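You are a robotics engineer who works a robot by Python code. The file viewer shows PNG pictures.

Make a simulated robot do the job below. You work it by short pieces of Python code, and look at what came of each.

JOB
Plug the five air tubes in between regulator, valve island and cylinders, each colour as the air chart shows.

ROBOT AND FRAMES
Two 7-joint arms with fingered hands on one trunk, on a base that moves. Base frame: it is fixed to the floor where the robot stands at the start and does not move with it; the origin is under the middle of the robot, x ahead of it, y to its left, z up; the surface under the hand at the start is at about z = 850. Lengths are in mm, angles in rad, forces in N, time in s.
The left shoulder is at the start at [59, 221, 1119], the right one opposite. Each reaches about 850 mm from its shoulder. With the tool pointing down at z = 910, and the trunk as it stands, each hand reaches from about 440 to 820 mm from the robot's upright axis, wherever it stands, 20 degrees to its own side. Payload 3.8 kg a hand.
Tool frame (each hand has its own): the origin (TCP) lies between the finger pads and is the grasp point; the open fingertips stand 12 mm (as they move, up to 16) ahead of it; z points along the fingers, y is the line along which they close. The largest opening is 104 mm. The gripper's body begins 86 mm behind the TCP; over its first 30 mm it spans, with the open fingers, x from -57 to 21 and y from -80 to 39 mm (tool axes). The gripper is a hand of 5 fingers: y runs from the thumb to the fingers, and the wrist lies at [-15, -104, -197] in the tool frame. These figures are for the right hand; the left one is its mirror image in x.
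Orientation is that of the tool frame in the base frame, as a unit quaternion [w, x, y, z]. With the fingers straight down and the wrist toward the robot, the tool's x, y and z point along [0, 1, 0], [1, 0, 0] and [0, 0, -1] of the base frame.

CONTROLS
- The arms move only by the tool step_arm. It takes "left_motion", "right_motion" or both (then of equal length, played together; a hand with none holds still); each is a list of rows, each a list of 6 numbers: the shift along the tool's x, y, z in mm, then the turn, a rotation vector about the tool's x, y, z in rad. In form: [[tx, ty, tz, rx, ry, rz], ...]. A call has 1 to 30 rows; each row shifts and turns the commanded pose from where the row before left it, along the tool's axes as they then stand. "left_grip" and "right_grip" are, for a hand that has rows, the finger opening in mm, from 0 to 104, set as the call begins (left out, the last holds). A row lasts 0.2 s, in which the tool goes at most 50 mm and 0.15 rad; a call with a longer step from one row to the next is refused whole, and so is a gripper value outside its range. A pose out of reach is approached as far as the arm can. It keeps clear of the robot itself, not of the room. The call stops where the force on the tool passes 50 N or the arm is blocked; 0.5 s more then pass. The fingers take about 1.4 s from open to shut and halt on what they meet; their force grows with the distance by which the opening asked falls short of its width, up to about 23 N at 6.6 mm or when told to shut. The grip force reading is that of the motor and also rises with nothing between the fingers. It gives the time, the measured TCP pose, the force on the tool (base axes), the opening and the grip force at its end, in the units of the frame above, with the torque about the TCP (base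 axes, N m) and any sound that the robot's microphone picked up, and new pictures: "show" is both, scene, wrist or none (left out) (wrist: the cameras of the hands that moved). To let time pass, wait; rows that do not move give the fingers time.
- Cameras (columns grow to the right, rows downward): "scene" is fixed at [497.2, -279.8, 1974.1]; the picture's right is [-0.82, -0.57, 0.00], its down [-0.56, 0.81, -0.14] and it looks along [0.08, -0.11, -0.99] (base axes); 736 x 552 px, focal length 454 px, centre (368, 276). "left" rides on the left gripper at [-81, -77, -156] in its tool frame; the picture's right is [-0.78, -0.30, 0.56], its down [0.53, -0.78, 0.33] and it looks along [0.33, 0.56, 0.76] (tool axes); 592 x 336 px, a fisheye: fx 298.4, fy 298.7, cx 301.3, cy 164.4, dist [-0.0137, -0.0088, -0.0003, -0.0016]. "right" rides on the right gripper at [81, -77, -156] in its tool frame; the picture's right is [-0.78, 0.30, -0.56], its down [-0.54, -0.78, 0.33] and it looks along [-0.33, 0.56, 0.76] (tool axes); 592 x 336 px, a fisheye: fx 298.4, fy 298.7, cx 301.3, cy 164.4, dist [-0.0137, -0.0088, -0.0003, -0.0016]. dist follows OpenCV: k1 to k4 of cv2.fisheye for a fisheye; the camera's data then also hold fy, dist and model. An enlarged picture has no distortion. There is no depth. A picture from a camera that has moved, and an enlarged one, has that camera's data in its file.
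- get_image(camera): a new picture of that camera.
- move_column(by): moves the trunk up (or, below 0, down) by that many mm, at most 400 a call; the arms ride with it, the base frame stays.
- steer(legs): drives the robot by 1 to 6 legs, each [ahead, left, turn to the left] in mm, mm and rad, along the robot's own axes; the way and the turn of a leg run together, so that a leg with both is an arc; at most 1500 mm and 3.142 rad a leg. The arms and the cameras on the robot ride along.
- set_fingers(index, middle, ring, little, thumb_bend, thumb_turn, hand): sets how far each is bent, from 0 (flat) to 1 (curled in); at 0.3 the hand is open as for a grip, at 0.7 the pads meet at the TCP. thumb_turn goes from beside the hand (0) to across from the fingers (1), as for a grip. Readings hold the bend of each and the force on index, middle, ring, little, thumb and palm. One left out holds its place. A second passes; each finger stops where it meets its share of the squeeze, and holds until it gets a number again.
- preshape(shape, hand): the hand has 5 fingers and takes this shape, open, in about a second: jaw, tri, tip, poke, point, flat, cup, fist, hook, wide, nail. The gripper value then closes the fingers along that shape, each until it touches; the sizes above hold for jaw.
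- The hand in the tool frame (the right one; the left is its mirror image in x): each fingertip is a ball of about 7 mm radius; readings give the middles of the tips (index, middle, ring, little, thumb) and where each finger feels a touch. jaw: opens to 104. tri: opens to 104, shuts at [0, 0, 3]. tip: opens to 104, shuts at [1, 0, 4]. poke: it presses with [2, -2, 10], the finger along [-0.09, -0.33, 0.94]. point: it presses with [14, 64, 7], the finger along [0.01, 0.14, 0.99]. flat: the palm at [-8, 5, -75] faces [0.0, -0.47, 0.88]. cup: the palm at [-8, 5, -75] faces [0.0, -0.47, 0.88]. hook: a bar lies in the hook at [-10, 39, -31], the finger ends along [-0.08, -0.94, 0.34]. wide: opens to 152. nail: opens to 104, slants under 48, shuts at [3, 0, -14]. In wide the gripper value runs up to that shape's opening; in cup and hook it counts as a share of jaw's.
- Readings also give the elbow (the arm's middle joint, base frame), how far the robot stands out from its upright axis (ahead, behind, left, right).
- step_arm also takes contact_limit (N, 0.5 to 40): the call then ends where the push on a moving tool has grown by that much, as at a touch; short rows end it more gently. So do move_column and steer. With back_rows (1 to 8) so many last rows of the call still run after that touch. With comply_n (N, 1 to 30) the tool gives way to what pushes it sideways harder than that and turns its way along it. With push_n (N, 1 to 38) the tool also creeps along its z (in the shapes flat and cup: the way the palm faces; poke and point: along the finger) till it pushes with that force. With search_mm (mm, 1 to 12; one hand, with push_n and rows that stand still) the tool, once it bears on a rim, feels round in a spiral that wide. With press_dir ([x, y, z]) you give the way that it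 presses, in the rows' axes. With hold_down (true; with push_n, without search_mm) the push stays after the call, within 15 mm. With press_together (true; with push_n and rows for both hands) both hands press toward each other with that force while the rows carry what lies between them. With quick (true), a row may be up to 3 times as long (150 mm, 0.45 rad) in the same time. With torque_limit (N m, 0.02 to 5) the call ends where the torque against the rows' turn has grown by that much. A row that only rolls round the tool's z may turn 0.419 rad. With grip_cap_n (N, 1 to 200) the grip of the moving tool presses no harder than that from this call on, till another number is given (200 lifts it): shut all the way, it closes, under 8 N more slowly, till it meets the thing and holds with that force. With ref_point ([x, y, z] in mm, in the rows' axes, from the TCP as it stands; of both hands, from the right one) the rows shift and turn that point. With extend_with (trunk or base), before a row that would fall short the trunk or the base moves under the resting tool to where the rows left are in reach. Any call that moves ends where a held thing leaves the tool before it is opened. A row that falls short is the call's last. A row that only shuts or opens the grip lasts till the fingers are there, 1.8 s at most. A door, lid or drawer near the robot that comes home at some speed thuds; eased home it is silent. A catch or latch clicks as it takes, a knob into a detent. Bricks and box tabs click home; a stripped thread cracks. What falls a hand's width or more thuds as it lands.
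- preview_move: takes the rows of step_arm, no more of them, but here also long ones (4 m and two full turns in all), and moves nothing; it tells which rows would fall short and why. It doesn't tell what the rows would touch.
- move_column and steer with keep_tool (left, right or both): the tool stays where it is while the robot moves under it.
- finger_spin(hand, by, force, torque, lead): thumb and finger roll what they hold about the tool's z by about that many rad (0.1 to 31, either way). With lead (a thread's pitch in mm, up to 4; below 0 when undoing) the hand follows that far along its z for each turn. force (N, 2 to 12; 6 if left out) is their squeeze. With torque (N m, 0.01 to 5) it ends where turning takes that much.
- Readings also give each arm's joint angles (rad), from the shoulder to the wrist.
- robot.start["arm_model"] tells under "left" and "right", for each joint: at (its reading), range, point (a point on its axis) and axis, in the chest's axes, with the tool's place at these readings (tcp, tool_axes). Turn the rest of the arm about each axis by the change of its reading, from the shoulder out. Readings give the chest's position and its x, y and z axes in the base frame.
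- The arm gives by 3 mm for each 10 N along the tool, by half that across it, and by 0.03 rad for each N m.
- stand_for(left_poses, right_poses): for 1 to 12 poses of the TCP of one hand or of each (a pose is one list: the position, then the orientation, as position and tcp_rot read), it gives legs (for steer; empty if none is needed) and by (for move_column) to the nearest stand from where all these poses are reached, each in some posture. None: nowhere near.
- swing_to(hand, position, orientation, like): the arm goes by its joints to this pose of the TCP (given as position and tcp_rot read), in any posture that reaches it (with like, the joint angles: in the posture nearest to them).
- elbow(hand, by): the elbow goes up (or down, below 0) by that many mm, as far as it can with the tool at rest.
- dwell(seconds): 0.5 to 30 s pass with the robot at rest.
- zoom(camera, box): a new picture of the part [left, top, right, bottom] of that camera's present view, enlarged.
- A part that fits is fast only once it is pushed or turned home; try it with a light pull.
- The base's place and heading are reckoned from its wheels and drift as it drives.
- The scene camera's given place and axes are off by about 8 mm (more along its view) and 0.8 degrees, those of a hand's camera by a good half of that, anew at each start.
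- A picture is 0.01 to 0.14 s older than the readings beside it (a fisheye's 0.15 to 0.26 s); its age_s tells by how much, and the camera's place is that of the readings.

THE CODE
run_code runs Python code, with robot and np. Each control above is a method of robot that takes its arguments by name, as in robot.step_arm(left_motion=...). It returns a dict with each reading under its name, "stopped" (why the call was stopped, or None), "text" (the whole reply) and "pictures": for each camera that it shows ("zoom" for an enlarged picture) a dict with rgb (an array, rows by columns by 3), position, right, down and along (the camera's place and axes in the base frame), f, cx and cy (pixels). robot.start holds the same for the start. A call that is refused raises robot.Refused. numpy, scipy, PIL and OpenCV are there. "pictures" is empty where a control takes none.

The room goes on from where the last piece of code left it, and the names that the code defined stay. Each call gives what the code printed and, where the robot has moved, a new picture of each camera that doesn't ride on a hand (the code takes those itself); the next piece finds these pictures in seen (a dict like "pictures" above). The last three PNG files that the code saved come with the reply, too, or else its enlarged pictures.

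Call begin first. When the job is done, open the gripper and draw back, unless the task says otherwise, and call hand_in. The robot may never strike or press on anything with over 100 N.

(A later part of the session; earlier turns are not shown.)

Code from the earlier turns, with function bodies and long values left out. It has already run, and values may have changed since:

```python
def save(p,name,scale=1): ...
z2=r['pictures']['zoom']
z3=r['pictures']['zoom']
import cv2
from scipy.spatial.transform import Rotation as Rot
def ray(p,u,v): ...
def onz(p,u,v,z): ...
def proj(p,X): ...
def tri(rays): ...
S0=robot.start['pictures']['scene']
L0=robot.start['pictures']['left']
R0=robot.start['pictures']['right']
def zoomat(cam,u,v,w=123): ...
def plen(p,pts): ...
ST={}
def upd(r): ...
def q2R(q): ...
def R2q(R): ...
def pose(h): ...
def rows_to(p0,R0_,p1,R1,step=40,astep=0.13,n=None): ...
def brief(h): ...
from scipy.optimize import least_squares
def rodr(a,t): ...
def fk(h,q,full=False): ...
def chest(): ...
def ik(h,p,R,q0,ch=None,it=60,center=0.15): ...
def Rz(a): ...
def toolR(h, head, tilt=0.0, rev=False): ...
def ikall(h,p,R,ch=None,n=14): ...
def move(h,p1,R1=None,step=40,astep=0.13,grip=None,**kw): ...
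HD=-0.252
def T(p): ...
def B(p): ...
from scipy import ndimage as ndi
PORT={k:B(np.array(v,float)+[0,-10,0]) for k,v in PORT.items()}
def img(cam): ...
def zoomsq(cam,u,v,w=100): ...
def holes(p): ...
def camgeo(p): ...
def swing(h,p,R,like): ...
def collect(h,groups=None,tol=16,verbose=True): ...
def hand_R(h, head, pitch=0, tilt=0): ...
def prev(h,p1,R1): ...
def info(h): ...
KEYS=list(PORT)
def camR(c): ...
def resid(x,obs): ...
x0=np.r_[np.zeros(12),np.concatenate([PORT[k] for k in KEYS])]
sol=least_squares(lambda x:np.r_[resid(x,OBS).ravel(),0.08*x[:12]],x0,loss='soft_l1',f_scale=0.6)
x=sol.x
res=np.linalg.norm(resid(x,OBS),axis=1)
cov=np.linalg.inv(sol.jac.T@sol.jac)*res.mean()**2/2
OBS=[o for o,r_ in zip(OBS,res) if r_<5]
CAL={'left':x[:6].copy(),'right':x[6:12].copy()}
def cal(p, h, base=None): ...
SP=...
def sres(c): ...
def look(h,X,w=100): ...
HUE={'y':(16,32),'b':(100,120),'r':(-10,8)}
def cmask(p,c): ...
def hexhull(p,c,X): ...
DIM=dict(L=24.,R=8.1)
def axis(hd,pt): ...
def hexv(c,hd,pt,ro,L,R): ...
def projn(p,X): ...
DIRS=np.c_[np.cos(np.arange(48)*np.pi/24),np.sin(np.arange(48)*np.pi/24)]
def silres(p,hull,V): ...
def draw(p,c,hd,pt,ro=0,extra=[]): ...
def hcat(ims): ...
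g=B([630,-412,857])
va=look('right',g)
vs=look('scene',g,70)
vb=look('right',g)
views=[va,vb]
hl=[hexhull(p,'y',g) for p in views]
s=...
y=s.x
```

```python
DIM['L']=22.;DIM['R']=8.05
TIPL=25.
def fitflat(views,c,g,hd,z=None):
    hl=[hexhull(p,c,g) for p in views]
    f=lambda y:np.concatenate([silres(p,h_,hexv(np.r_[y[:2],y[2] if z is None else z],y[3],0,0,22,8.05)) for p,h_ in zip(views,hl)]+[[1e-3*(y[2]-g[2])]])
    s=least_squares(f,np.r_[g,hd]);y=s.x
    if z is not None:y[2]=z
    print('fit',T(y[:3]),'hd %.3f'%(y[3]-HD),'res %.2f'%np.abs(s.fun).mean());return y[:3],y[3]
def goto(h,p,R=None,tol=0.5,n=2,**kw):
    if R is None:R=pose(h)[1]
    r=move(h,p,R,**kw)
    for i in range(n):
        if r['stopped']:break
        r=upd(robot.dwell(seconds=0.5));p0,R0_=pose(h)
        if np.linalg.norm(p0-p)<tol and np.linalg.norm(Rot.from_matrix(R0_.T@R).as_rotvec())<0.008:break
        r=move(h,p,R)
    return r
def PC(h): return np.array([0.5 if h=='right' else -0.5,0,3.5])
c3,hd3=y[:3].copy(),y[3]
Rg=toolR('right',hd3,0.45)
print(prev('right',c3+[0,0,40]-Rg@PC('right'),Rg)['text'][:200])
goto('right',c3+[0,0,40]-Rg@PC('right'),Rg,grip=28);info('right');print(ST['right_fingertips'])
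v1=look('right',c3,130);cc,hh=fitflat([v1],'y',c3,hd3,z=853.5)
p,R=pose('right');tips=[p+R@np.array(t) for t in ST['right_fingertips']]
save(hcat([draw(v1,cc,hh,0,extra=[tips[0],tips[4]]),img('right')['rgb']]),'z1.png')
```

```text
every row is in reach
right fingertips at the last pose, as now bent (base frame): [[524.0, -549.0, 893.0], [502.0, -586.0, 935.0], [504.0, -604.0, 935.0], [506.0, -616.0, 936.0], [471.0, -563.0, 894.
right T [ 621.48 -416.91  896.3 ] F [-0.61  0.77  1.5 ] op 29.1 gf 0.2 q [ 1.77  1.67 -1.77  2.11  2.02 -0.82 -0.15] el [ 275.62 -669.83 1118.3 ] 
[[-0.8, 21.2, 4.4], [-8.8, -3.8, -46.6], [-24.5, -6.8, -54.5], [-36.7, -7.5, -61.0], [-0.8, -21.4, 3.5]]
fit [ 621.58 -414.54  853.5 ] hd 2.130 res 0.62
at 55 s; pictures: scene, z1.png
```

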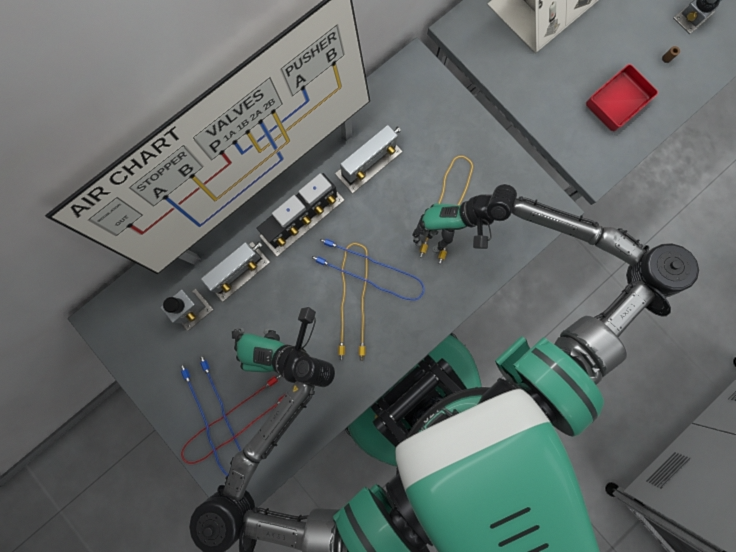

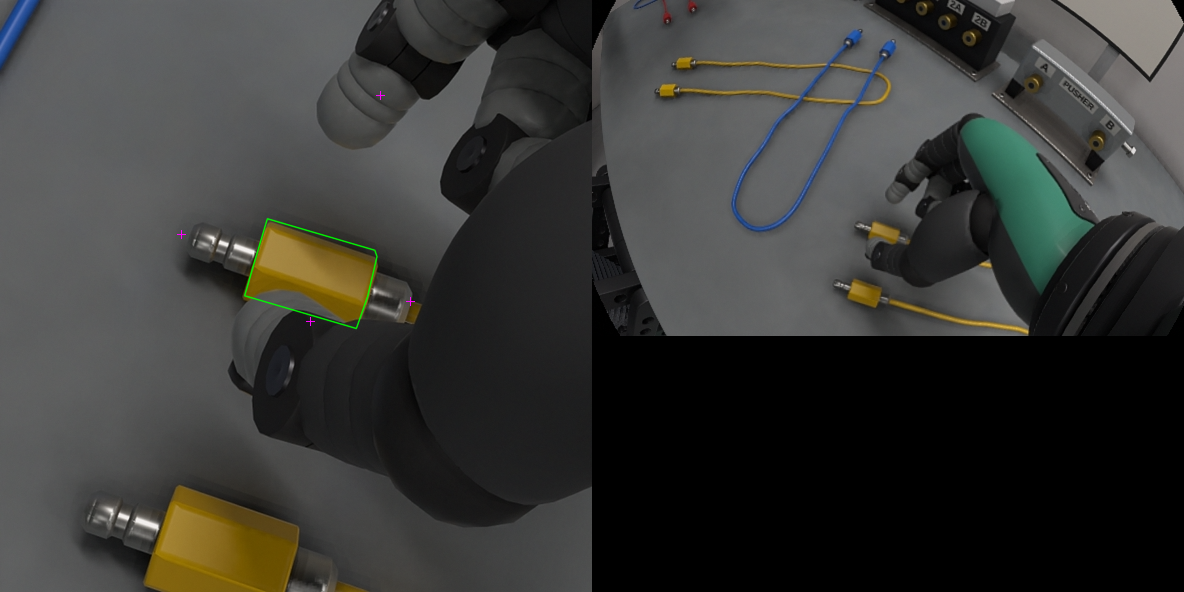

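```python
p,R=pose('right');move('right',p+[0,0,50],R)
FT=[]
def circ(z,X,rad=7):
    o=z['position'];d=(X-o);D=np.linalg.norm(d);d/=D;a=np.cross(d,[0.3,0.5,0.8]);a/=np.linalg.norm(a);b=np.cross(d,a);t=np.linspace(0,2*np.pi,40)
    return projn(z,X+rad*(np.outer(np.cos(t),a)+np.outer(np.sin(t),b)))
tiles=[]
for h in('right','left'):
    row=[]
    for op,fi in[(104,0),(104,4),(60,0),(20,0)]:
        upd(robot.step_arm(**{h+'_motion':[[0]*6],h+'_grip':op}));upd(robot.dwell(seconds=0.5))
        r=robot.get_image(camera=h);pp=r['pictures'][h];p,R=pose(h);X=p+R@np.array(ST[h+'_fingertips'][fi])
        if fi==4: print(R.T@(pp['position']-p))
        z=zoomsq(h,*proj(cal(pp,h),X),w=60);FT.append(dict(h=h,z=z,base=camgeo(pp),X=X))
        im=z['rgb'].copy();im=(255*(im/255.)**0.6).astype(np.uint8);zc=cal(z,h,pp)
        cv2.polylines(im,[np.round(circ(zc,X)).astype(np.int32)],True,(0,255,0),1);print(h,op,fi,projn(zc,X),circ(zc,X).ptp(0)/2 if hasattr(np.ndarray,'ptp') and np.__version__<'2' else np.ptp(circ(zc,X),axis=0)/2)
        row.append(im)
    tiles.append(row)
save(np.vstack([hcat(tiles[0][:2]),hcat(tiles[0][2:])]),'z1.png');save(np.vstack([hcat(tiles[1][:2]),hcat(tiles[1][2:])]),'z2.png')
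```

```text
right 104 0 [[289.81 301.99]] [66.4  66.28]
[  82.26  -78.95 -155.09]
right 104 4 [[310.52 275.14]] [ 92.58 101.8 ]
right 60 0 [[293.3 296.3]] [69.47 69.39]
right 20 0 [[294.63 293.96]] [73.01 73.36]
left 104 0 [[299.11 300.59]] [68.58 68.5 ]
[ -82.1   -77.48 -155.87]
left 104 4 [[283.84 274.68]] [ 97.37 108.28]
left 60 0 [[299.08 294.46]] [71.63 71.63]
left 20 0 [[299.67 292.53]] [75.89 76.4 ]
at 81 s; pictures: scene, z1.png, z2.png
```

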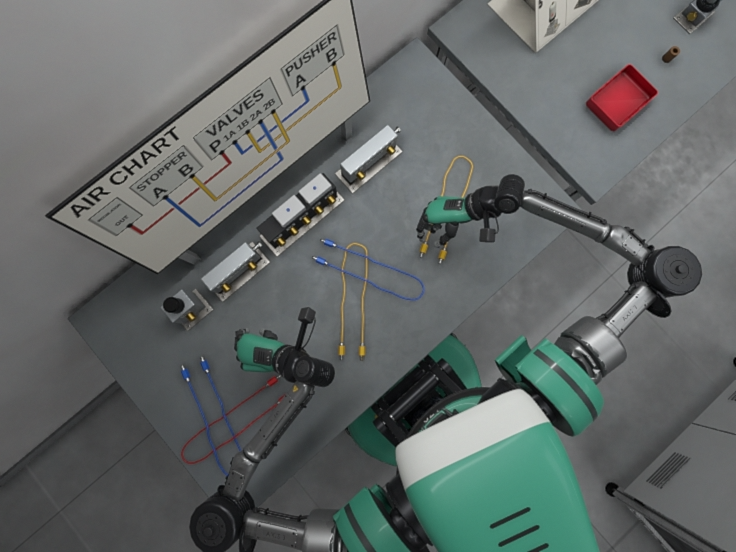

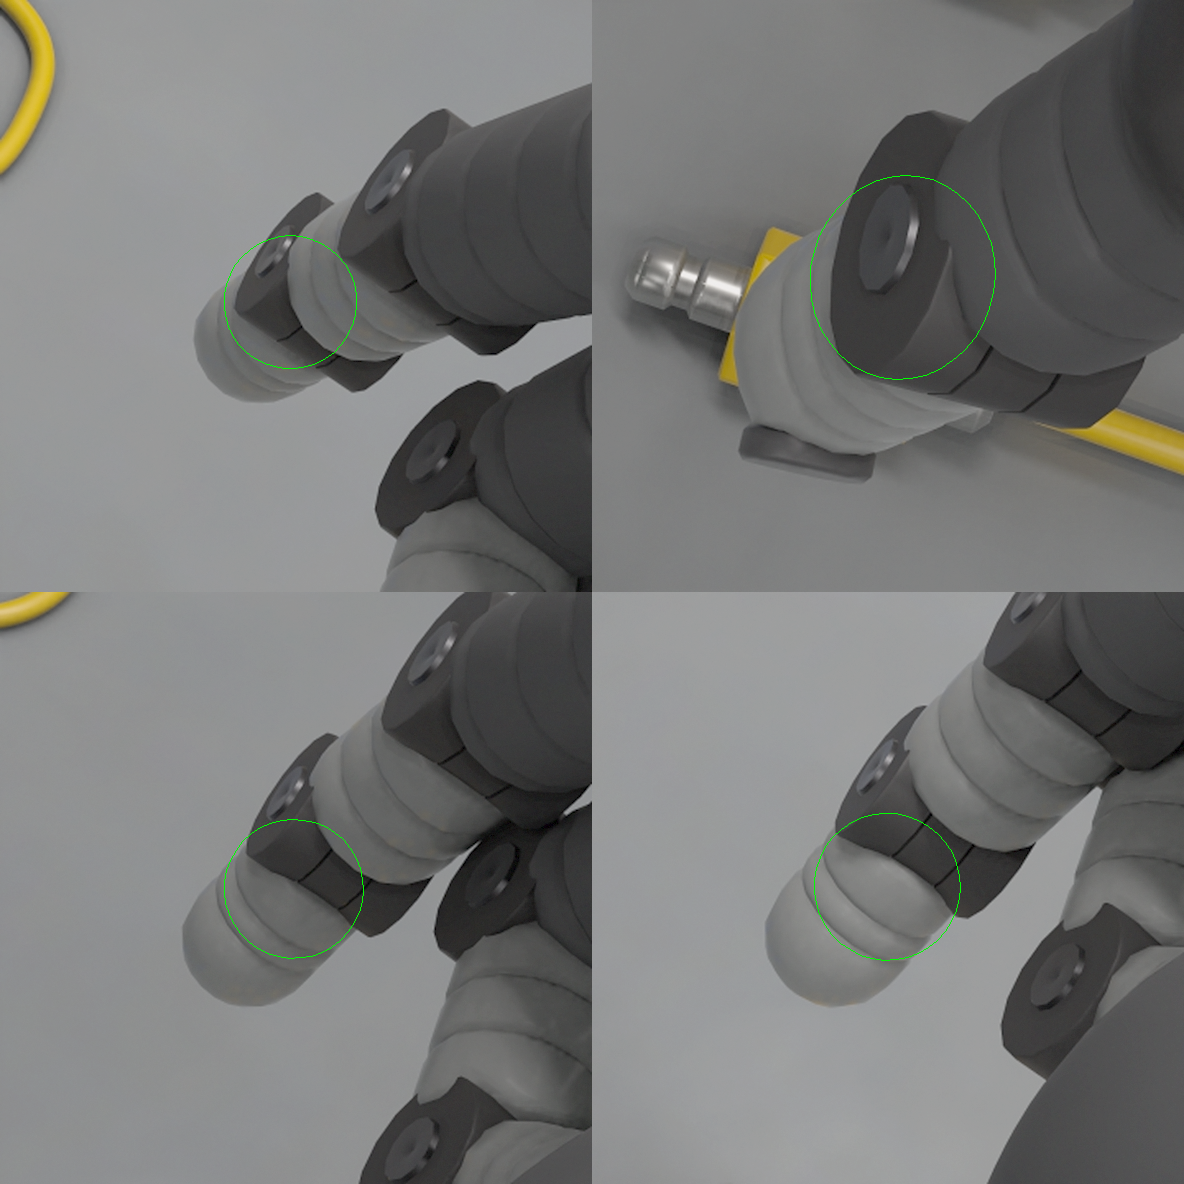

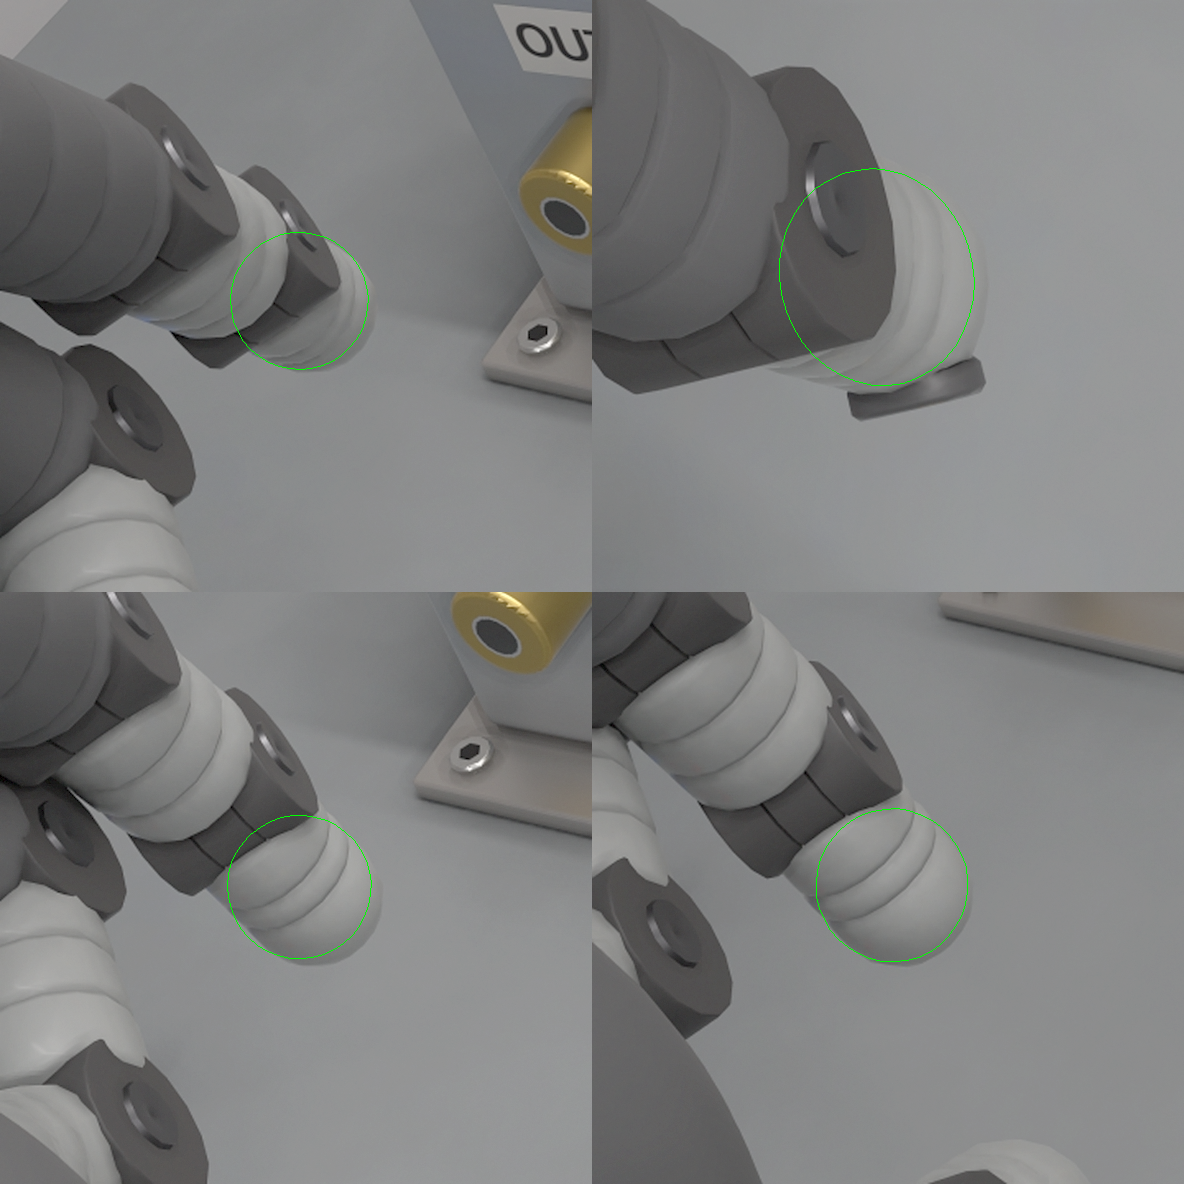

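```python
for i in range(6):
    upd(robot.step_arm(right_motion=[[0,0,(-1)**i*1.0,0,0,0]]));r=upd(robot.dwell(seconds=1.0))
    z=look('right',PORT['PA'],100);hs=holes(z);uv=projn(z,PORT['PA'])[0]
    hh_=min(hs,key=lambda a:np.hypot(a[0]-uv[0],a[1]-uv[1]));o,d=ray(z,hh_[0],hh_[1]);e=PORT['PA']-o;e=e-d*(e@d)
    p,R=pose('right');print('p',p,'q',ST['right_tcp_rot'],'cam',z['position'],'miss',e,'uv',np.array(hh_[:2]),z['cx'],z['cy'])
```

```text
p [ 498.9 -558.5  945.7] q [-0.179, 0.596, 0.77, 0.14] cam [ 415.58 -573.32 1128.95] miss [-1.02 -0.39 -1.29] uv [261.33 315.17] -318.9 562.3
p [ 499.1 -558.6  946.4] q [-0.179, 0.596, 0.77, 0.14] cam [ 415.38 -574.01 1128.85] miss [-0.44  0.7  -0.68] uv [264.8  322.04] -314.8 567.8
p [ 499.1 -558.6  946.4] q [-0.179, 0.596, 0.77, 0.14] cam [ 415.38 -574.11 1128.85] miss [-0.43  0.74 -0.69] uv [264.58 321.89] -314.8 567.8
p [ 499.1 -558.6  946.4] q [-0.179, 0.596, 0.77, 0.14] cam [ 415.38 -574.01 1128.85] miss [-0.45  0.67 -0.7 ] uv [264.73 321.89] -314.8 567.8
p [ 497.9 -556.6  946. ] q [-0.179, 0.596, 0.77, 0.14] cam [ 414.09 -573.51 1127.66] miss [0.27 0.84 0.23] uv [258.42 324.95] -321.5 571.6
p [ 498.7 -559.1  946.9] q [-0.179, 0.596, 0.77, 0.14] cam [ 413.38 -573.32 1128.65] miss [ 0.14 -0.05  0.19] uv [260.29 321.88] -318.3 567.3
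at 90 s; pictures: scene, 202_zoom.png, 206_zoom.png, 210_zoom.png
```

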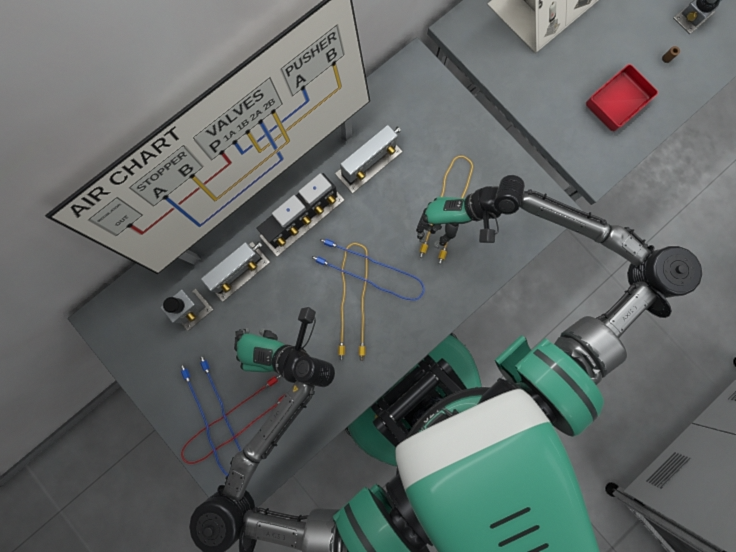

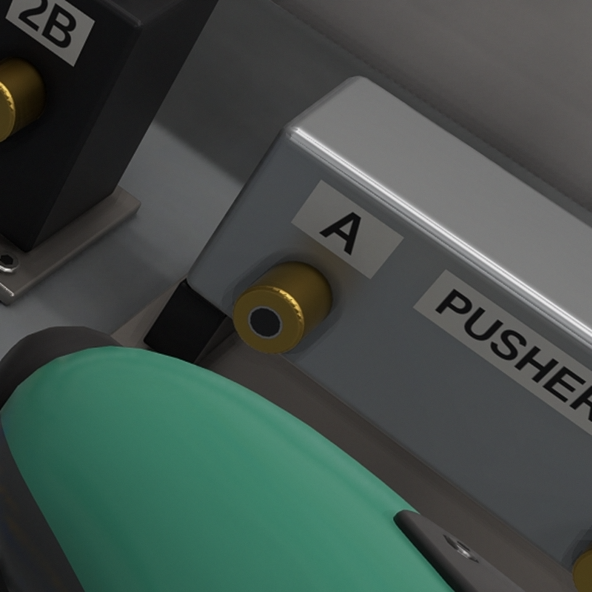

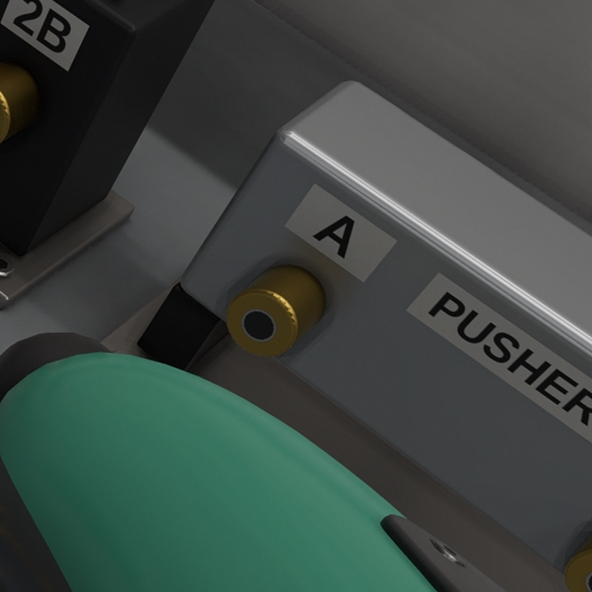

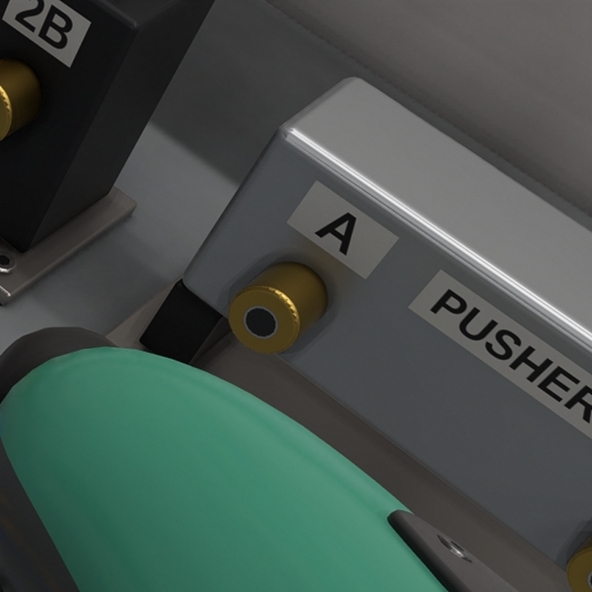

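```python
vw={}
for o in OBS: vw.setdefault((o['h'],)+tuple(o['cam']['position']),o)
VK=list(vw)
rel=np.array([(o['pose'][1].T@(o['cam']['position']-o['pose'][0]))*([1,1,1] if o['h']=='right' else [-1,1,1]) for o in vw.values()]);print(len(VK),rel.mean(0),rel.std(0))
Rrel=[o['pose'][1].T@camR(o['cam']) for o in vw.values() if o['h']=='right'];RCT={'right':Rot.from_matrix(np.median(Rrel,0)).as_matrix()}
Rrel=[o['pose'][1].T@camR(o['cam']) for o in vw.values() if o['h']=='left'];RCT['left']=Rot.from_matrix(np.median(Rrel,0)).as_matrix()
PCT={'right':np.array([81.3,-77.3,-155.7]),'left':np.array([-81.3,-77.3,-155.7])}
print(RCT['right']*100,RCT['left']*100)
TIPS={'right':[[0.8,57.8,3.4],None,None,None]}
ftuv=[(260,337),None,(250,347),(242,346),(307,306),None,(309,303),(305,299)]
FO=[]
for f,uv in zip(FT,ftuv):
    if uv is None: continue
    h=f['h'];Rc=camR(f['base']);dc=np.linalg.solve(Rc,ray(f['z'],*uv)[1])
    # fingertip in camera axes from the nominal mount
    Rt=Rc@RCT[h].T
    f['dc']=dc;FO.append(f)
# recover tool-frame fingertip places from stored X and the readings at that time
pr_={'right':np.array(f['X'])}
```

```text
14 [  81.3   -77.67 -155.56] [0.9  0.84 0.69]
[[-77.54 -53.55 -33.47]
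 [ 29.67 -77.69  55.54]
 [-55.74  33.13  76.13]] [[-77.59  53.53  33.39]
 [-29.71 -77.69  55.51]
 [ 55.66  33.15  76.18]]
at 90 s; pictures: none, as the robot has not moved
```

```python
i=0
for h in('right','left'):
    for op in(104,60,20):
        upd(robot.step_arm(**{h+'_motion':[[0]*6],h+'_grip':op}));upd(robot.dwell(seconds=0.5))
        FO[i]['Xt']=np.array(ST[h+'_fingertips'][0]);print(h,op,ST[h+'_fingertips'][0],ST[h+'_fingertips'][4],ST[h+'_opening']);i+=1
def resid2(x):
    out=[];dv=x[42:].reshape(-1,3)
    for o in OBS:
        i=0 if o['h']=='left' else 6
        Rc=camR(o['cam']);c=o['cam']['position']+Rc@x[i+3:i+6]+dv[VK.index((o['h'],)+tuple(o['cam']['position']))]
        d=Rc@Rot.from_rotvec(x[i:i+3]/300).as_matrix()@np.linalg.solve(Rc,o['d']);d/=np.linalg.norm(d)
        j=12+3*KEYS.index(o['k']);e=x[j:j+3]-c
        out.append((e-d*(e@d))/0.15)
    for f in FO:
        h=f['h'];i=0 if h=='left' else 6
        e=RCT[h].T@(f['Xt']-PCT[h])-x[i+3:i+6];d=Rot.from_rotvec(x[i:i+3]/300).as_matrix()@f['dc'];d/=np.linalg.norm(d)
        out.append((e-d*(e@d))/0.8)
    return np.r_[np.ravel(out),dv.ravel()/0.7,x[:12]/np.tile([2.4,2.4,2.4,3,3,6],2)]
s=least_squares(resid2,np.r_[x,np.zeros(3*len(VK))],loss='soft_l1');x2=s.x
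print(x2[:6],x2[6:12]);n=3*len(OBS);print('obs',np.sqrt(np.mean(s.fun[:n]**2))*0.15,'tips',s.fun[n:n+18]*0.8,'views',x2[42:].std())
for i,k in enumerate(KEYS): print(k,T(x2[12+3*i:15+3*i]))
print(np.sqrt(np.diag(np.linalg.inv(s.jac.T@s.jac)))[:18])
```

```text
right 104 [-0.3, 57.3, 0.9] [0.6, -59.7, 2.6] 96.8
right 60 [-0.4, 37.5, 3.6] [0.3, -38.0, 2.6] 59.8
right 20 [0.7, 15.5, 3.8] [0.9, -17.7, 2.9] 17.8
left 104 [-0.2, 53.7, 3.0] [0.5, -59.0, 0.9] 94.1
left 60 [-0.1, 37.0, 4.0] [0.2, -38.9, 3.6] 60.6
left 20 [-0.1, 17.5, 4.3] [0.0, -17.8, 3.2] 20.2
[-1.15 -1.34 -0.64 -1.53 -0.93 -4.47] [-0.84  1.11  1.93  1.09 -1.39 -8.51]
obs 0.0660737448385369 tips [ 0.59  0.3  -0.03  1.04 -1.23  0.02 -0.24 -0.32  0.04  1.97  3.57  0.26 -0.01 -0.08  0.   -0.35 -0.92  0.11] views 0.656496363114879
OUT [848.12 121.   899.82]
SA [848.3   15.72 899.92]
SB [848.44 -64.39 899.88]
P [ 848.72 -154.39  899.87]
1A [ 848.85 -194.32  899.81]
1B [ 849.14 -234.26  899.59]
2A [ 849.25 -274.17  899.56]
2B [ 849.51 -314.2   899.32]
PA [ 850.17 -409.41  898.72]
PB [ 850.87 -509.88  898.16]
[0.49 0.54 0.48 0.7  0.68 0.95 0.51 0.57 0.47 0.72 0.62 0.93 1.02 0.76 0.99 0.89 0.59 0.9 ]
at 109 s; pictures: scene
```

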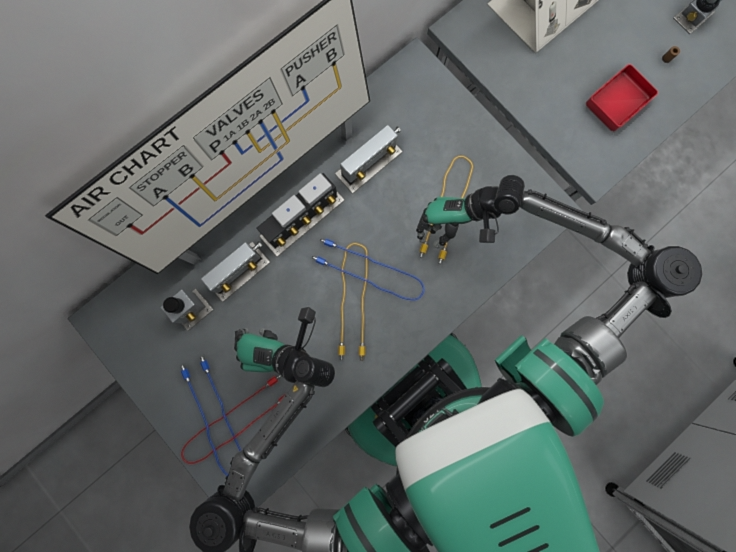

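```python
FO=[f for i,f in enumerate(FO) if i not in(0,3)]
def resid3(x):
    P=np.array([T(x[12+3*i:15+3*i]) for i in range(10)]);A=np.c_[np.ones(10),P[:,1]]
    return np.r_[resid2(x),(P[:,2]-P[:,2].mean())/0.25,(P[:,0]-A@np.linalg.lstsq(A,P[:,0],rcond=None)[0])/0.25]
s=least_squares(resid3,x2,loss='soft_l1');x3=s.x
CAL['left']=x3[:6].copy();CAL['right']=x3[6:12].copy();print(CAL)
for i,k in enumerate(KEYS): PORT[k]=x3[12+3*i:15+3*i].copy();print(k,T(PORT[k]))
e=PORT['OUT']-PORT['PB'];HN=np.arctan2(e[1],e[0])-np.pi/2;print('normal',HN)
s=least_squares(sres,np.zeros(6));CAL['scene']=s.x;print(s.x)
def look(h,X,w=100):
    p=img(h) if h!='scene' else S0
    uv=proj(cal(p,h),X);z=zoomsq(h,*uv,w=w);q=cal(z,h,p)
    if h!='scene':
        q['R']=Rot.from_matrix(camR(p)@RCT[h].T).as_matrix();q['p']=p['position']-q['R']@PCT[h];q['full']=p['rgb']
    return q
ZT=857.
c3=c3.copy();c3[2]=ZT
v0=look('right',c3,110);cc,hh=fitflat([v0],'y',c3,hd3,z=ZT)
Rg=toolR('right',hh,0.45)
move('right',cc+[0,0,16]-Rg@PC('right'),Rg,grip=28);upd(robot.dwell(seconds=0.5));info('right')
v1=look('right',cc,110);cc,hh=fitflat([v1],'y',cc,hh,z=ZT)
tips=[v1['p']+v1['R']@np.array(t) for t in ST['right_fingertips']];print('mid - plug',T((tips[0]+tips[4])/2-cc),T(v1['p']))
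save(hcat([draw(v0,cc,hh,0),draw(v1,cc,hh,0,extra=[tips[0],tips[4]])]),'z1.png')
```

```text
{'left': array([-1.42, -0.97, -1.16, -2.12, -1.25, -4.72]), 'right': array([-0.67,  1.11,  1.46,  1.25, -1.71, -8.47]), 'scene': array([ 2.33,  5.3 , -0.5 , -4.85,  6.95, -4.78])}
OUT [847.69 121.02 899.86]
SA [848.17  15.77 899.94]
SB [848.46 -64.37 899.97]
P [ 848.88 -154.44  900.05]
1A [ 849.03 -194.38  900.07]
1B [ 849.24 -234.34  900.  ]
2A [ 849.32 -274.24  900.06]
2B [ 849.5  -314.23  899.97]
PA [ 849.91 -409.23  899.82]
PB [ 850.4  -509.22  899.69]
normal -0.24770703728930266
[ 0.09  2.69 -0.62  5.46 -1.82 -4.33]
fit [ 614.83 -410.36  857.  ] hd 2.032 res 7.53
right T [ 615.12 -411.83  875.3 ] F [-0.44  0.09  0.1 ] op 25.6 gf 0.0 q [ 1.7   1.7  -1.76  2.16  1.96 -0.74 -0.1 ] el [ 267.55 -673.77 1115.7 ] 
fit [ 623.78 -414.75  857.  ] hd 2.098 res 0.19
mid - plug [-9.42  5.28 16.16] [ 615.03 -411.06  876.28]
at 111 s; pictures: scene, z1.png
```

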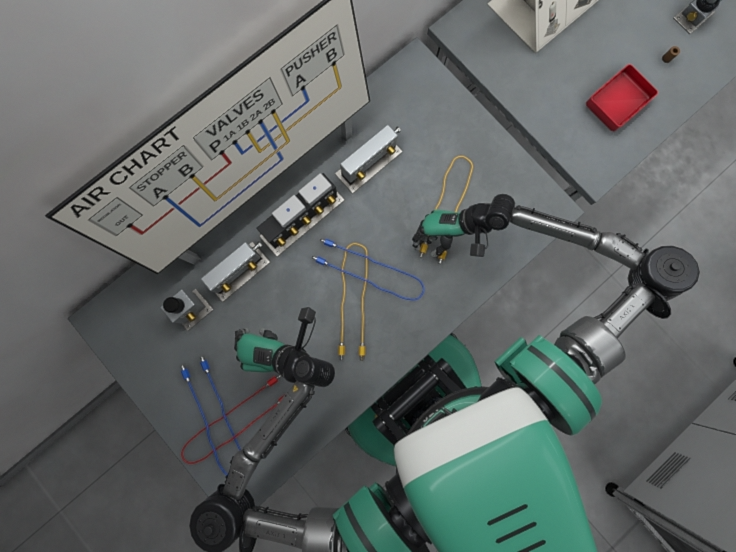

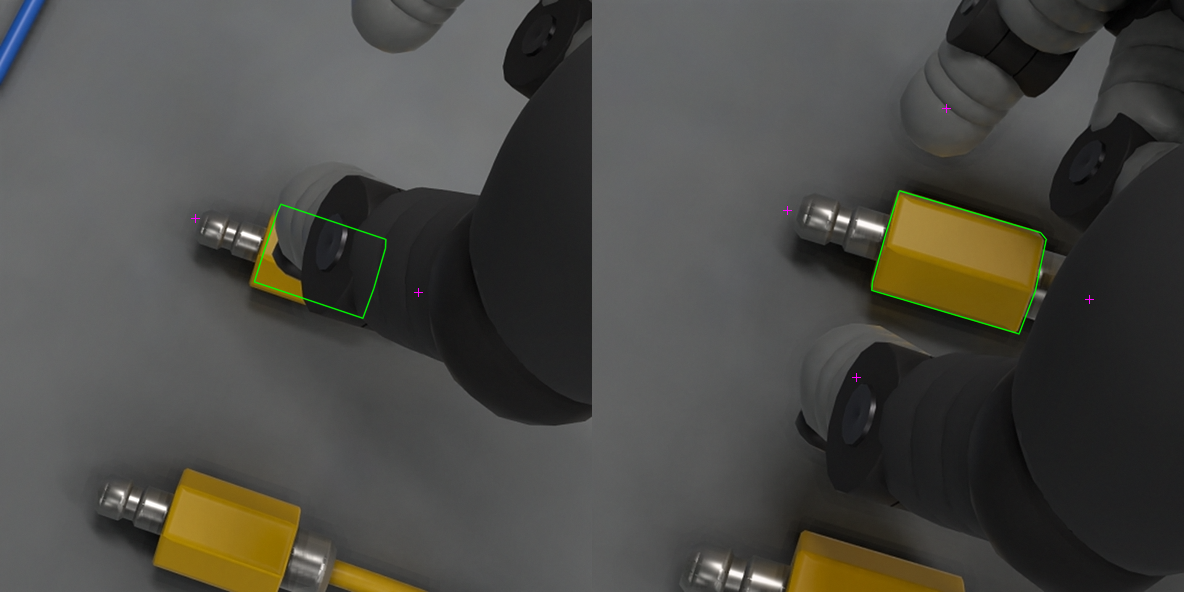

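```python
TIPL=24.5
def rel(h,d,dR=None,n=None,step=40,astep=0.13,grip=None,about=None,**kw):
    # relative move: d in base axes, dR a base-frame rotation about point 'about' (tool coords)
    p0,R0_=pose(h);R1=R0_ if dR is None else dR@R0_
    p1=p0+np.array(d,float)
    if about is not None:p1=p1+R0_@about-R1@about
    a={h+'_motion':rows_to(p0,R0_,p1,R1,step,astep,n)}
    if grip is not None:a[h+'_grip']=grip
    r=upd(robot.step_arm(**a,**kw))
    if r['stopped']:print('STOPPED',r['stopped'])
    return r
def midtip(h,v): 
    t=np.array(ST[h+'_fingertips']);return v['p']+v['R']@((t[0]+t[4])/2)
Rg=toolR('right',hh,0.45);m=midtip('right',v1);d=cc-m;d[2]=0
rel('right',d,Rg@v1['R'].T,about=PC('right'));upd(robot.dwell(seconds=0.5))
rel('right',[0,0,-9]);upd(robot.dwell(seconds=0.5))
v1=look('right',cc,110);c_,h_=fitflat([v1],'y',cc,hh,z=ZT);print('mid - plug',T(midtip('right',v1)-c_))
r=rel('right',[0,0,-12],n=12,contact_limit=2);print(r['text'])
v2=look('right',cc,110);c_,h_=fitflat([v2],'y',cc,hh,z=ZT);print('mid - plug',T(midtip('right',v2)-c_))
save(hcat([draw(v1,c_,h_,0),draw(v2,c_,h_,0)]),'z1.png')
```

```text
fit [ 622.78 -415.48  857.  ] hd 2.099 res 0.10
mid - plug [-0.27  0.26  5.51]
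STOPPED stopped in row 7 (right hand): the force on the tool changed by as much as was asked; the commanded pose now lies on the row's line, as far along as the tool got
clock: 115.0
left_position: [703.7, -160.5, 969.6]
left_tcp_rot: [0.191, 0.483, 0.853, 0.05]
left_wrist_force: [-0.9, 0.5, 0.3]
left_wrist_torque: [-0.01, 0.03, -0.01]
left_opening: 20.2
left_grip_force: 0.1
left_shape: tip
left_bend: [0.62, 0.93, 0.95, 0.96, 0.63, 1.0]
left_finger forces: [0.0, 0.1, 0.0, 0.1, 0.1, 0.1]
left_fingertips: [[-0.1, 17.5, 4.3], [9.0, -3.7, -47.1], [25.1, -8.1, -55.6], [37.0, -7.5, -61.5], [0.0, -17.8, 3.2]]
left_joint angles: [1.424, 0.841, -1.26, 2.264, 0.466, -1.96, 1.96]
left_elbow: [526.5, 140.9, 1063.1]
right_position: [501.2, -561.2, 862.2]
right_tcp_rot: [-0.179, 0.589, 0.777, 0.133]
right_wrist_force: [0.0, 0.2, 0.7]
right_wrist_torque: [0.0, 0.0, 0.03]
right_opening: 30.5
right_grip_force: 0.1
right_shape: tip
right_bend: [0.59, 0.93, 0.95, 0.96, 0.57, 1.0]
right_finger forces: [0.2, 0.0, 0.0, 0.0, 0.1, 0.1]
right_fingertips: [[0.0, 20.8, 4.2], [-8.7, -4.0, -46.6], [-25.4, -7.0, -56.1], [-36.1, -7.7, -62.4], [0.4, -23.2, 1.7]]
right_joint angles: [1.679, 1.63, -1.772, 2.066, 2.04, -0.757, -0.229]
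right_elbow: [110.2, -721.1, 1113.6]
right joints allow a turn about the tool's z of: [2.967, -2.967]
trunk travel left (down, up): [-201.0, 255.0]
robot x, y, heading: [164.6, -204.9, -0.242]
stands out: [538.0, 357.0, 483.0, 578.0]
chest position: [184.7, -206.8, 1126.7]
chest axes: [[0.9567, -0.2356, -0.171], [0.2391, 0.971, 0.0], [0.1661, -0.0409, 0.9853]]
stopped in row 7 (right hand): the force on the tool changed by as much as was asked; the commanded pose now lies on the row's line, as far along as the tool got
fit [ 621.75 -414.9   857.  ] hd 2.100 res 0.10
mid - plug [-0.62 -1.82  3.14]
at 115 s; pictures: scene, z1.png
```

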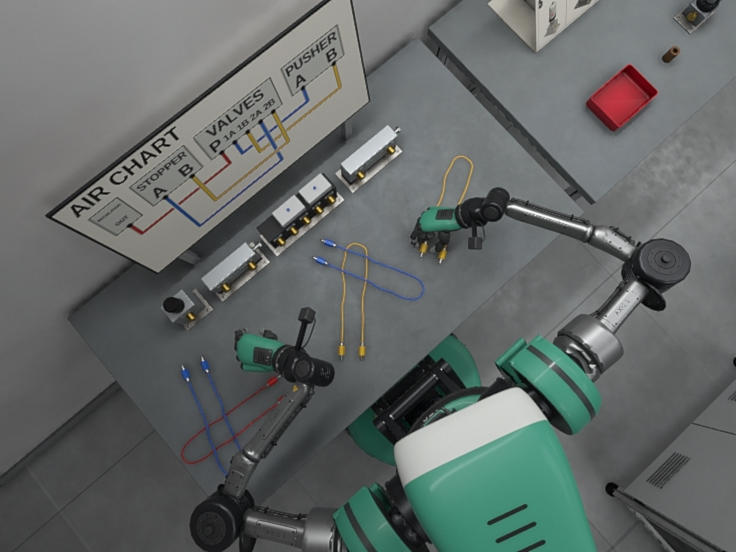

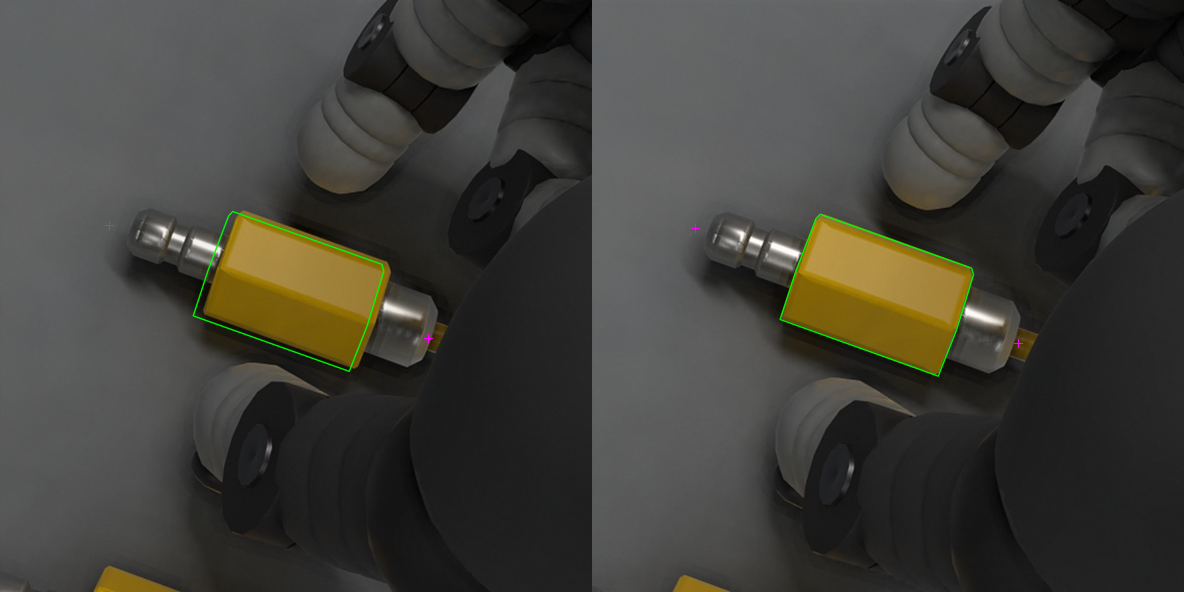

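```python
def grip(h,op,n=1,**kw):
    r=upd(robot.step_arm(**{h+'_motion':[[0]*6]*n,h+'_grip':op},**kw));return r
def fing(h): print(h,'op',ST[h+'_opening'],'gf',ST[h+'_grip_force'],'ff',ST[h+'_finger forces'],'tips',ST[h+'_fingertips'][0],ST[h+'_fingertips'][4],'F',T(ST.get(h+'_mean force',ST[h+'_wrist_force'])))
r=grip('right',0,grip_cap_n=6);fing('right')
a=look('right',cc,110)
r=grip('right',0,n=3,grip_cap_n=200);fing('right')
b=look('right',cc,110)
r=rel('right',[0,0,20],n=4);upd(robot.dwell(seconds=0.5));fing('right');print(r['text'][-900:])
c=look('right',cc+[0,0,20],110)
save(hcat([a['rgb'],b['rgb'],c['rgb']]),'z1.png')
```

```text
right op 12.1 gf 4.8 ff [3.6, 0.1, 0.0, 0.0, 3.6, 0.0] tips [1.4, 10.0, 4.1] [0.2, -14.8, 3.4] F [-0.19  0.12  0.97]
right op 7.2 gf 4.6 ff [3.4, 0.1, 0.1, 0.1, 3.0, 0.1] tips [1.1, 6.7, 3.8] [0.9, -9.6, 1.9] F [0.13 0.24 1.92]
right op 4.3 gf 10.5 ff [7.5, 0.0, 0.0, 0.0, 7.7, 0.1] tips [1.0, 6.0, 3.1] [0.4, -8.6, 1.6] F [ 0.39  0.04 -0.21]
0.6, 882.8]
right_tcp_rot: [-0.178, 0.59, 0.776, 0.133]
right_wrist_force: [0.0, -0.1, -1.5]
right_wrist_torque: [0.02, -0.03, 0.01]
right_opening: 4.5
right_grip_force: 10.7
right_shape: tip
right_bend: [0.7, 0.99, 1.0, 1.0, 0.68, 1.0]
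right_finger forces: [7.5, 0.0, 0.1, 0.0, 7.8, 0.1]
right_fingertips: [[2.4, 6.1, 2.8], [-9.1, -3.2, -55.0], [-24.9, -5.2, -63.2], [-36.4, -5.7, -68.5], [0.4, -8.6, 1.6]]
right_touch: [[-1.0, 6.2, 9.4], -, -, -, [0.2, -7.2, 5.2]]
right_joint angles: [1.7, 1.648, -1.73, 2.086, 2.039, -0.806, -0.19]
right_elbow: [107.2, -721.2, 1117.0]
right joints allow a turn about the tool's z of: [2.967, -2.967]
trunk travel left (down, up): [-201.0, 255.0]
robot x, y, heading: [164.6, -204.9, -0.242]
stands out: [538.0, 357.0, 483.0, 578.0]
chest position: [184.7, -206.8, 1126.7]
chest axes: [[0.9567, -0.2356, -0.171], [0.2392, 0.971, 0.0001], [0.166, -0.0409, 0.9853]]
at 120 s; pictures: scene, z1.png
```

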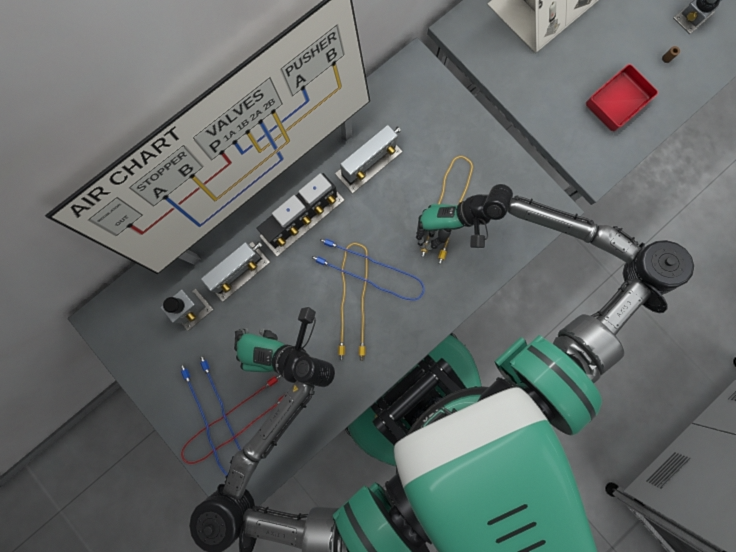

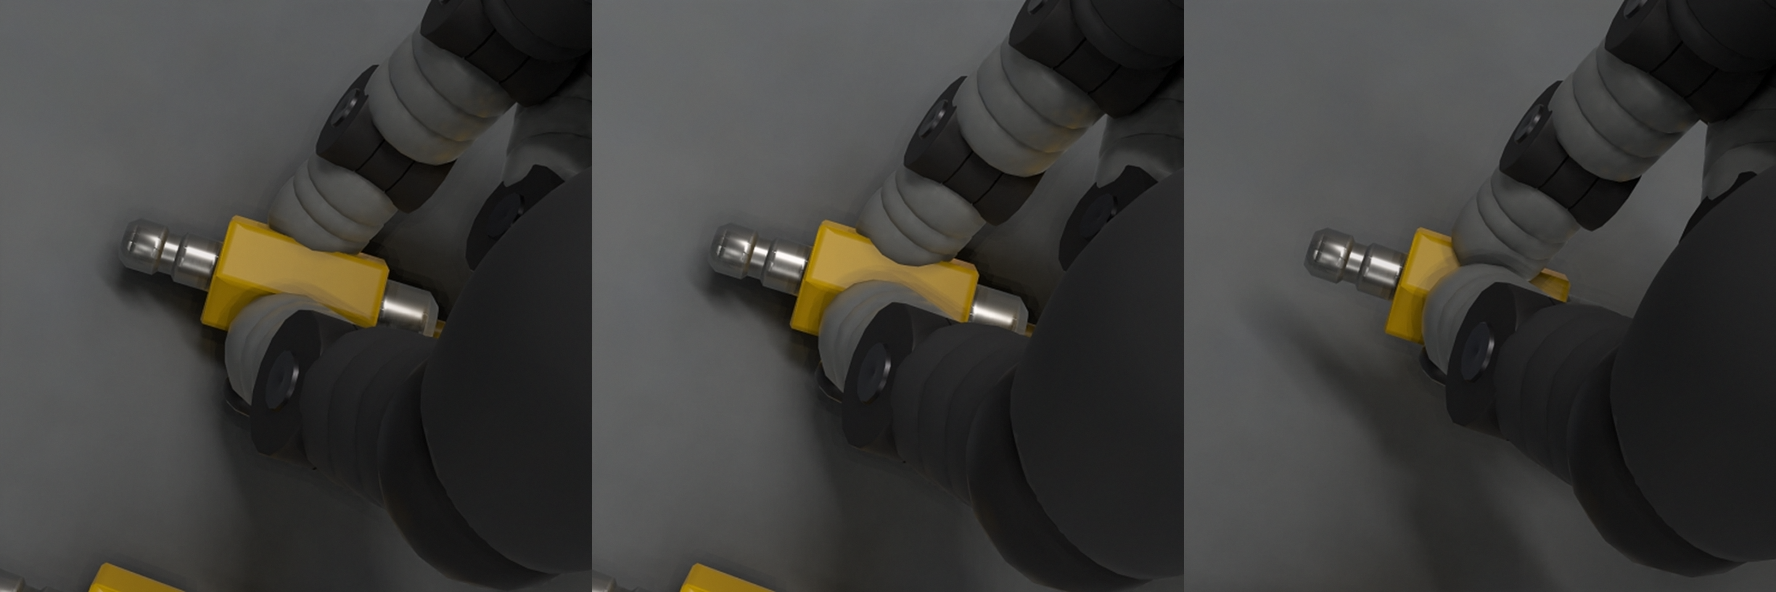

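```python
SPH=np.array([[0,0,-5,30],[0,25,-30,35],[0,-35,-30,35],[-17,0,-70,55],[-15,-45,-120,50],[-15,-75,-160,50],[-15,-104,-197,65],[81,-77,-156,32]],float)
def spheres(h,p,R,el=None):
    S=SPH.copy()
    if h=='left':S[:,0]*=-1
    C=S[:,:3]@R.T+p;r=list(S[:,3])
    if el is not None:
        w=C[6];C=np.vstack([C]+[w+(np.array(el)-w)*t for t in(0.33,0.66,1)]);r+=[45,45,70]
    return C,np.array(r)
BOX=[([600,-2000,0],[2000,2000,850]),([400,-2000,700],[2000,2000,850]),([835,-560,850],[960,170,975]),([835,80,850],[930,160,1015]),([955,-700,850],[1000,300,1600]),([0,-330,700],[370,10,1400])]
def clear(h,p,R,el=None,other=True):
    C,r=spheres(h,p,R,el);Ct=C@Rz(-HD).T;m=1e9
    for j,(lo,hi) in enumerate(BOX):
        d=np.linalg.norm(np.maximum(0,np.maximum(np.array(lo)-Ct,Ct-np.array(hi))),axis=1)-r
        if j==5 and el is not None:d=d[:-1]
        m=min(m,d.min())
    if other is not False:
        o='left' if h=='right' else 'right'
        C2,r2=spheres(o,*(pose(o) if other is True else other),ST[o+'_elbow'])
        m=min(m,(np.linalg.norm(C[:,None]-C2[None],axis=2)-r[:,None]-r2[None]).min())
    return m
def obs_pose(h,X,dirs,dists=(260,320,380),other=True,top=6):
    pp=L0 if h=='left' else R0;cand=[];p0,R0_=pose(h)
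    for dr in dirs:
      dr=np.array(dr,float);dr/=np.linalg.norm(dr)
      for D in dists:
        for u,v in[(400,100),(470,170),(400,200),(480,90),(420,270),(310,60)]:
            if h=='right':u=602-u
            dc=np.linalg.solve(camR(pp),ray(pp,u,v)[1]);dt=RCT[h]@dc
            Ra=Rot.align_vectors([-dr],[dt])[0].as_matrix()
            for ro in np.arange(0,6.28,0.26):
                R=rodr(dr,ro)@Ra;p=X+dr*D-R@PCT[h];c=clear(h,p,R,None,other)
                if c>25:cand.append((np.linalg.norm(Rot.from_matrix(R@R0_.T).as_rotvec())+D/400-min(c,70)/70,c,p,R,D,(u,v)))
    cand.sort(key=lambda a:a[0]);out=[]
    for sc_,c,p,R,D,uv in cand[:60]:
        q,e,mg,el=ik(h,p,R,ST[h+'_joint angles'],it=30)
        if e<2 and mg>0.12 and clear(h,p,R,el,other)>25:
            out.append((p,R));print('T',T(p),'z',T(R[:,2]),'clr %.0f mg %.2f D %d'%(c,mg,D),uv,q,'el',T(el))
            if len(out)>=top:break
    return out
pR,RR=pose('right')
op=obs_pose('left',pR,[B([-0.35,0.93,0.25]),B([-0.2,0.97,0.25])],dists=(300,380))
```

```text
T [ 685.78 -245.18  972.63] z [ 0.68 -0.53 -0.5 ] clr 74 mg 0.35 D 300 (480, 90) [ 1.48  0.79 -1.68  2.17 -0.7  -0.42  1.45] el [ 483.99  255.36 1057.8 ]
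T [ 683.96 -247.18  977.51] z [ 0.69 -0.53 -0.48] clr 74 mg 0.34 D 300 (480, 90) [ 1.5   0.78 -1.69  2.17 -0.72 -0.42  1.44] el [ 485.72  254.67 1061.94]
T [ 664.8  -161.84  961.08] z [ 0.58 -0.54 -0.6 ] clr 68 mg 0.19 D 380 (480, 90) [ 1.29  1.1  -1.51  2.33 -0.66 -0.29  1.59] el [ 407.25  316.52 1052.85]
T [ 662.59 -275.06  977.6 ] z [ 0.51 -0.73 -0.46] clr 74 mg 0.45 D 300 (470, 170) [ 1.16  0.73 -1.37  2.07 -1.5  -0.11  2.2 ] el [467.08 241.83 994.3 ]
T [ 645.63 -192.27  973.76] z [ 0.44 -0.74 -0.5 ] clr 71 mg 0.28 D 380 (470, 170) [ 1.24  1.04 -1.49  2.24 -1.69 -0.25  2.7 ] el [ 417.16  306.17 1038.25]
T [ 646.73 -190.73  969.59] z [ 0.43 -0.74 -0.51] clr 68 mg 0.28 D 380 (470, 170) [ 1.18  1.04 -1.45  2.23 -1.67 -0.23  2.71] el [ 413.53  305.99 1031.46]
at 120 s; pictures: none, as the robot has not moved
```

```python
def pathclear(h,p1,R1,n=12):
    p0,R0_=pose(h);rv=Rot.from_matrix(R0_.T@R1).as_rotvec()
    return min(clear(h,p0+(p1-p0)*t,R0_@Rot.from_rotvec(rv*t).as_matrix()) for t in np.linspace(0,1,n))
def bright(im,g=0.65): return (255*(im/255.)**g).astype(np.uint8)
print(pathclear('left',*op[0]),prev('left',*op[0])['text'][:100])
move('left',*op[0]);upd(robot.dwell(seconds=0.5));info('left');fing('right')
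a=look('left',pose('right')[0]+[0,0,15],110)
save(hcat([bright(a['rgb']),a['full']]),'z1.png')
```

```text
61.72329276429673 every row is in reach
left fingertips at the last pose, as now bent (base frame): [[602.0, -423.0, 9
left T [ 685.43 -245.76  972.4 ] F [-0.25  0.56  0.1 ] op 20.3 gf 0.1 q [ 1.61  0.78 -1.81  2.17 -0.78 -0.48  1.6 ] el [ 490.26  250.76 1082.  ] 
right op 4.3 gf 9.8 ff [7.5, 0.1, 0.1, 0.1, 7.7, 0.0] tips [1.0, 6.0, 3.1] [0.4, -8.6, 1.6] F [-0.12  0.24  0.05]
at 124 s; pictures: scene, z1.png
```

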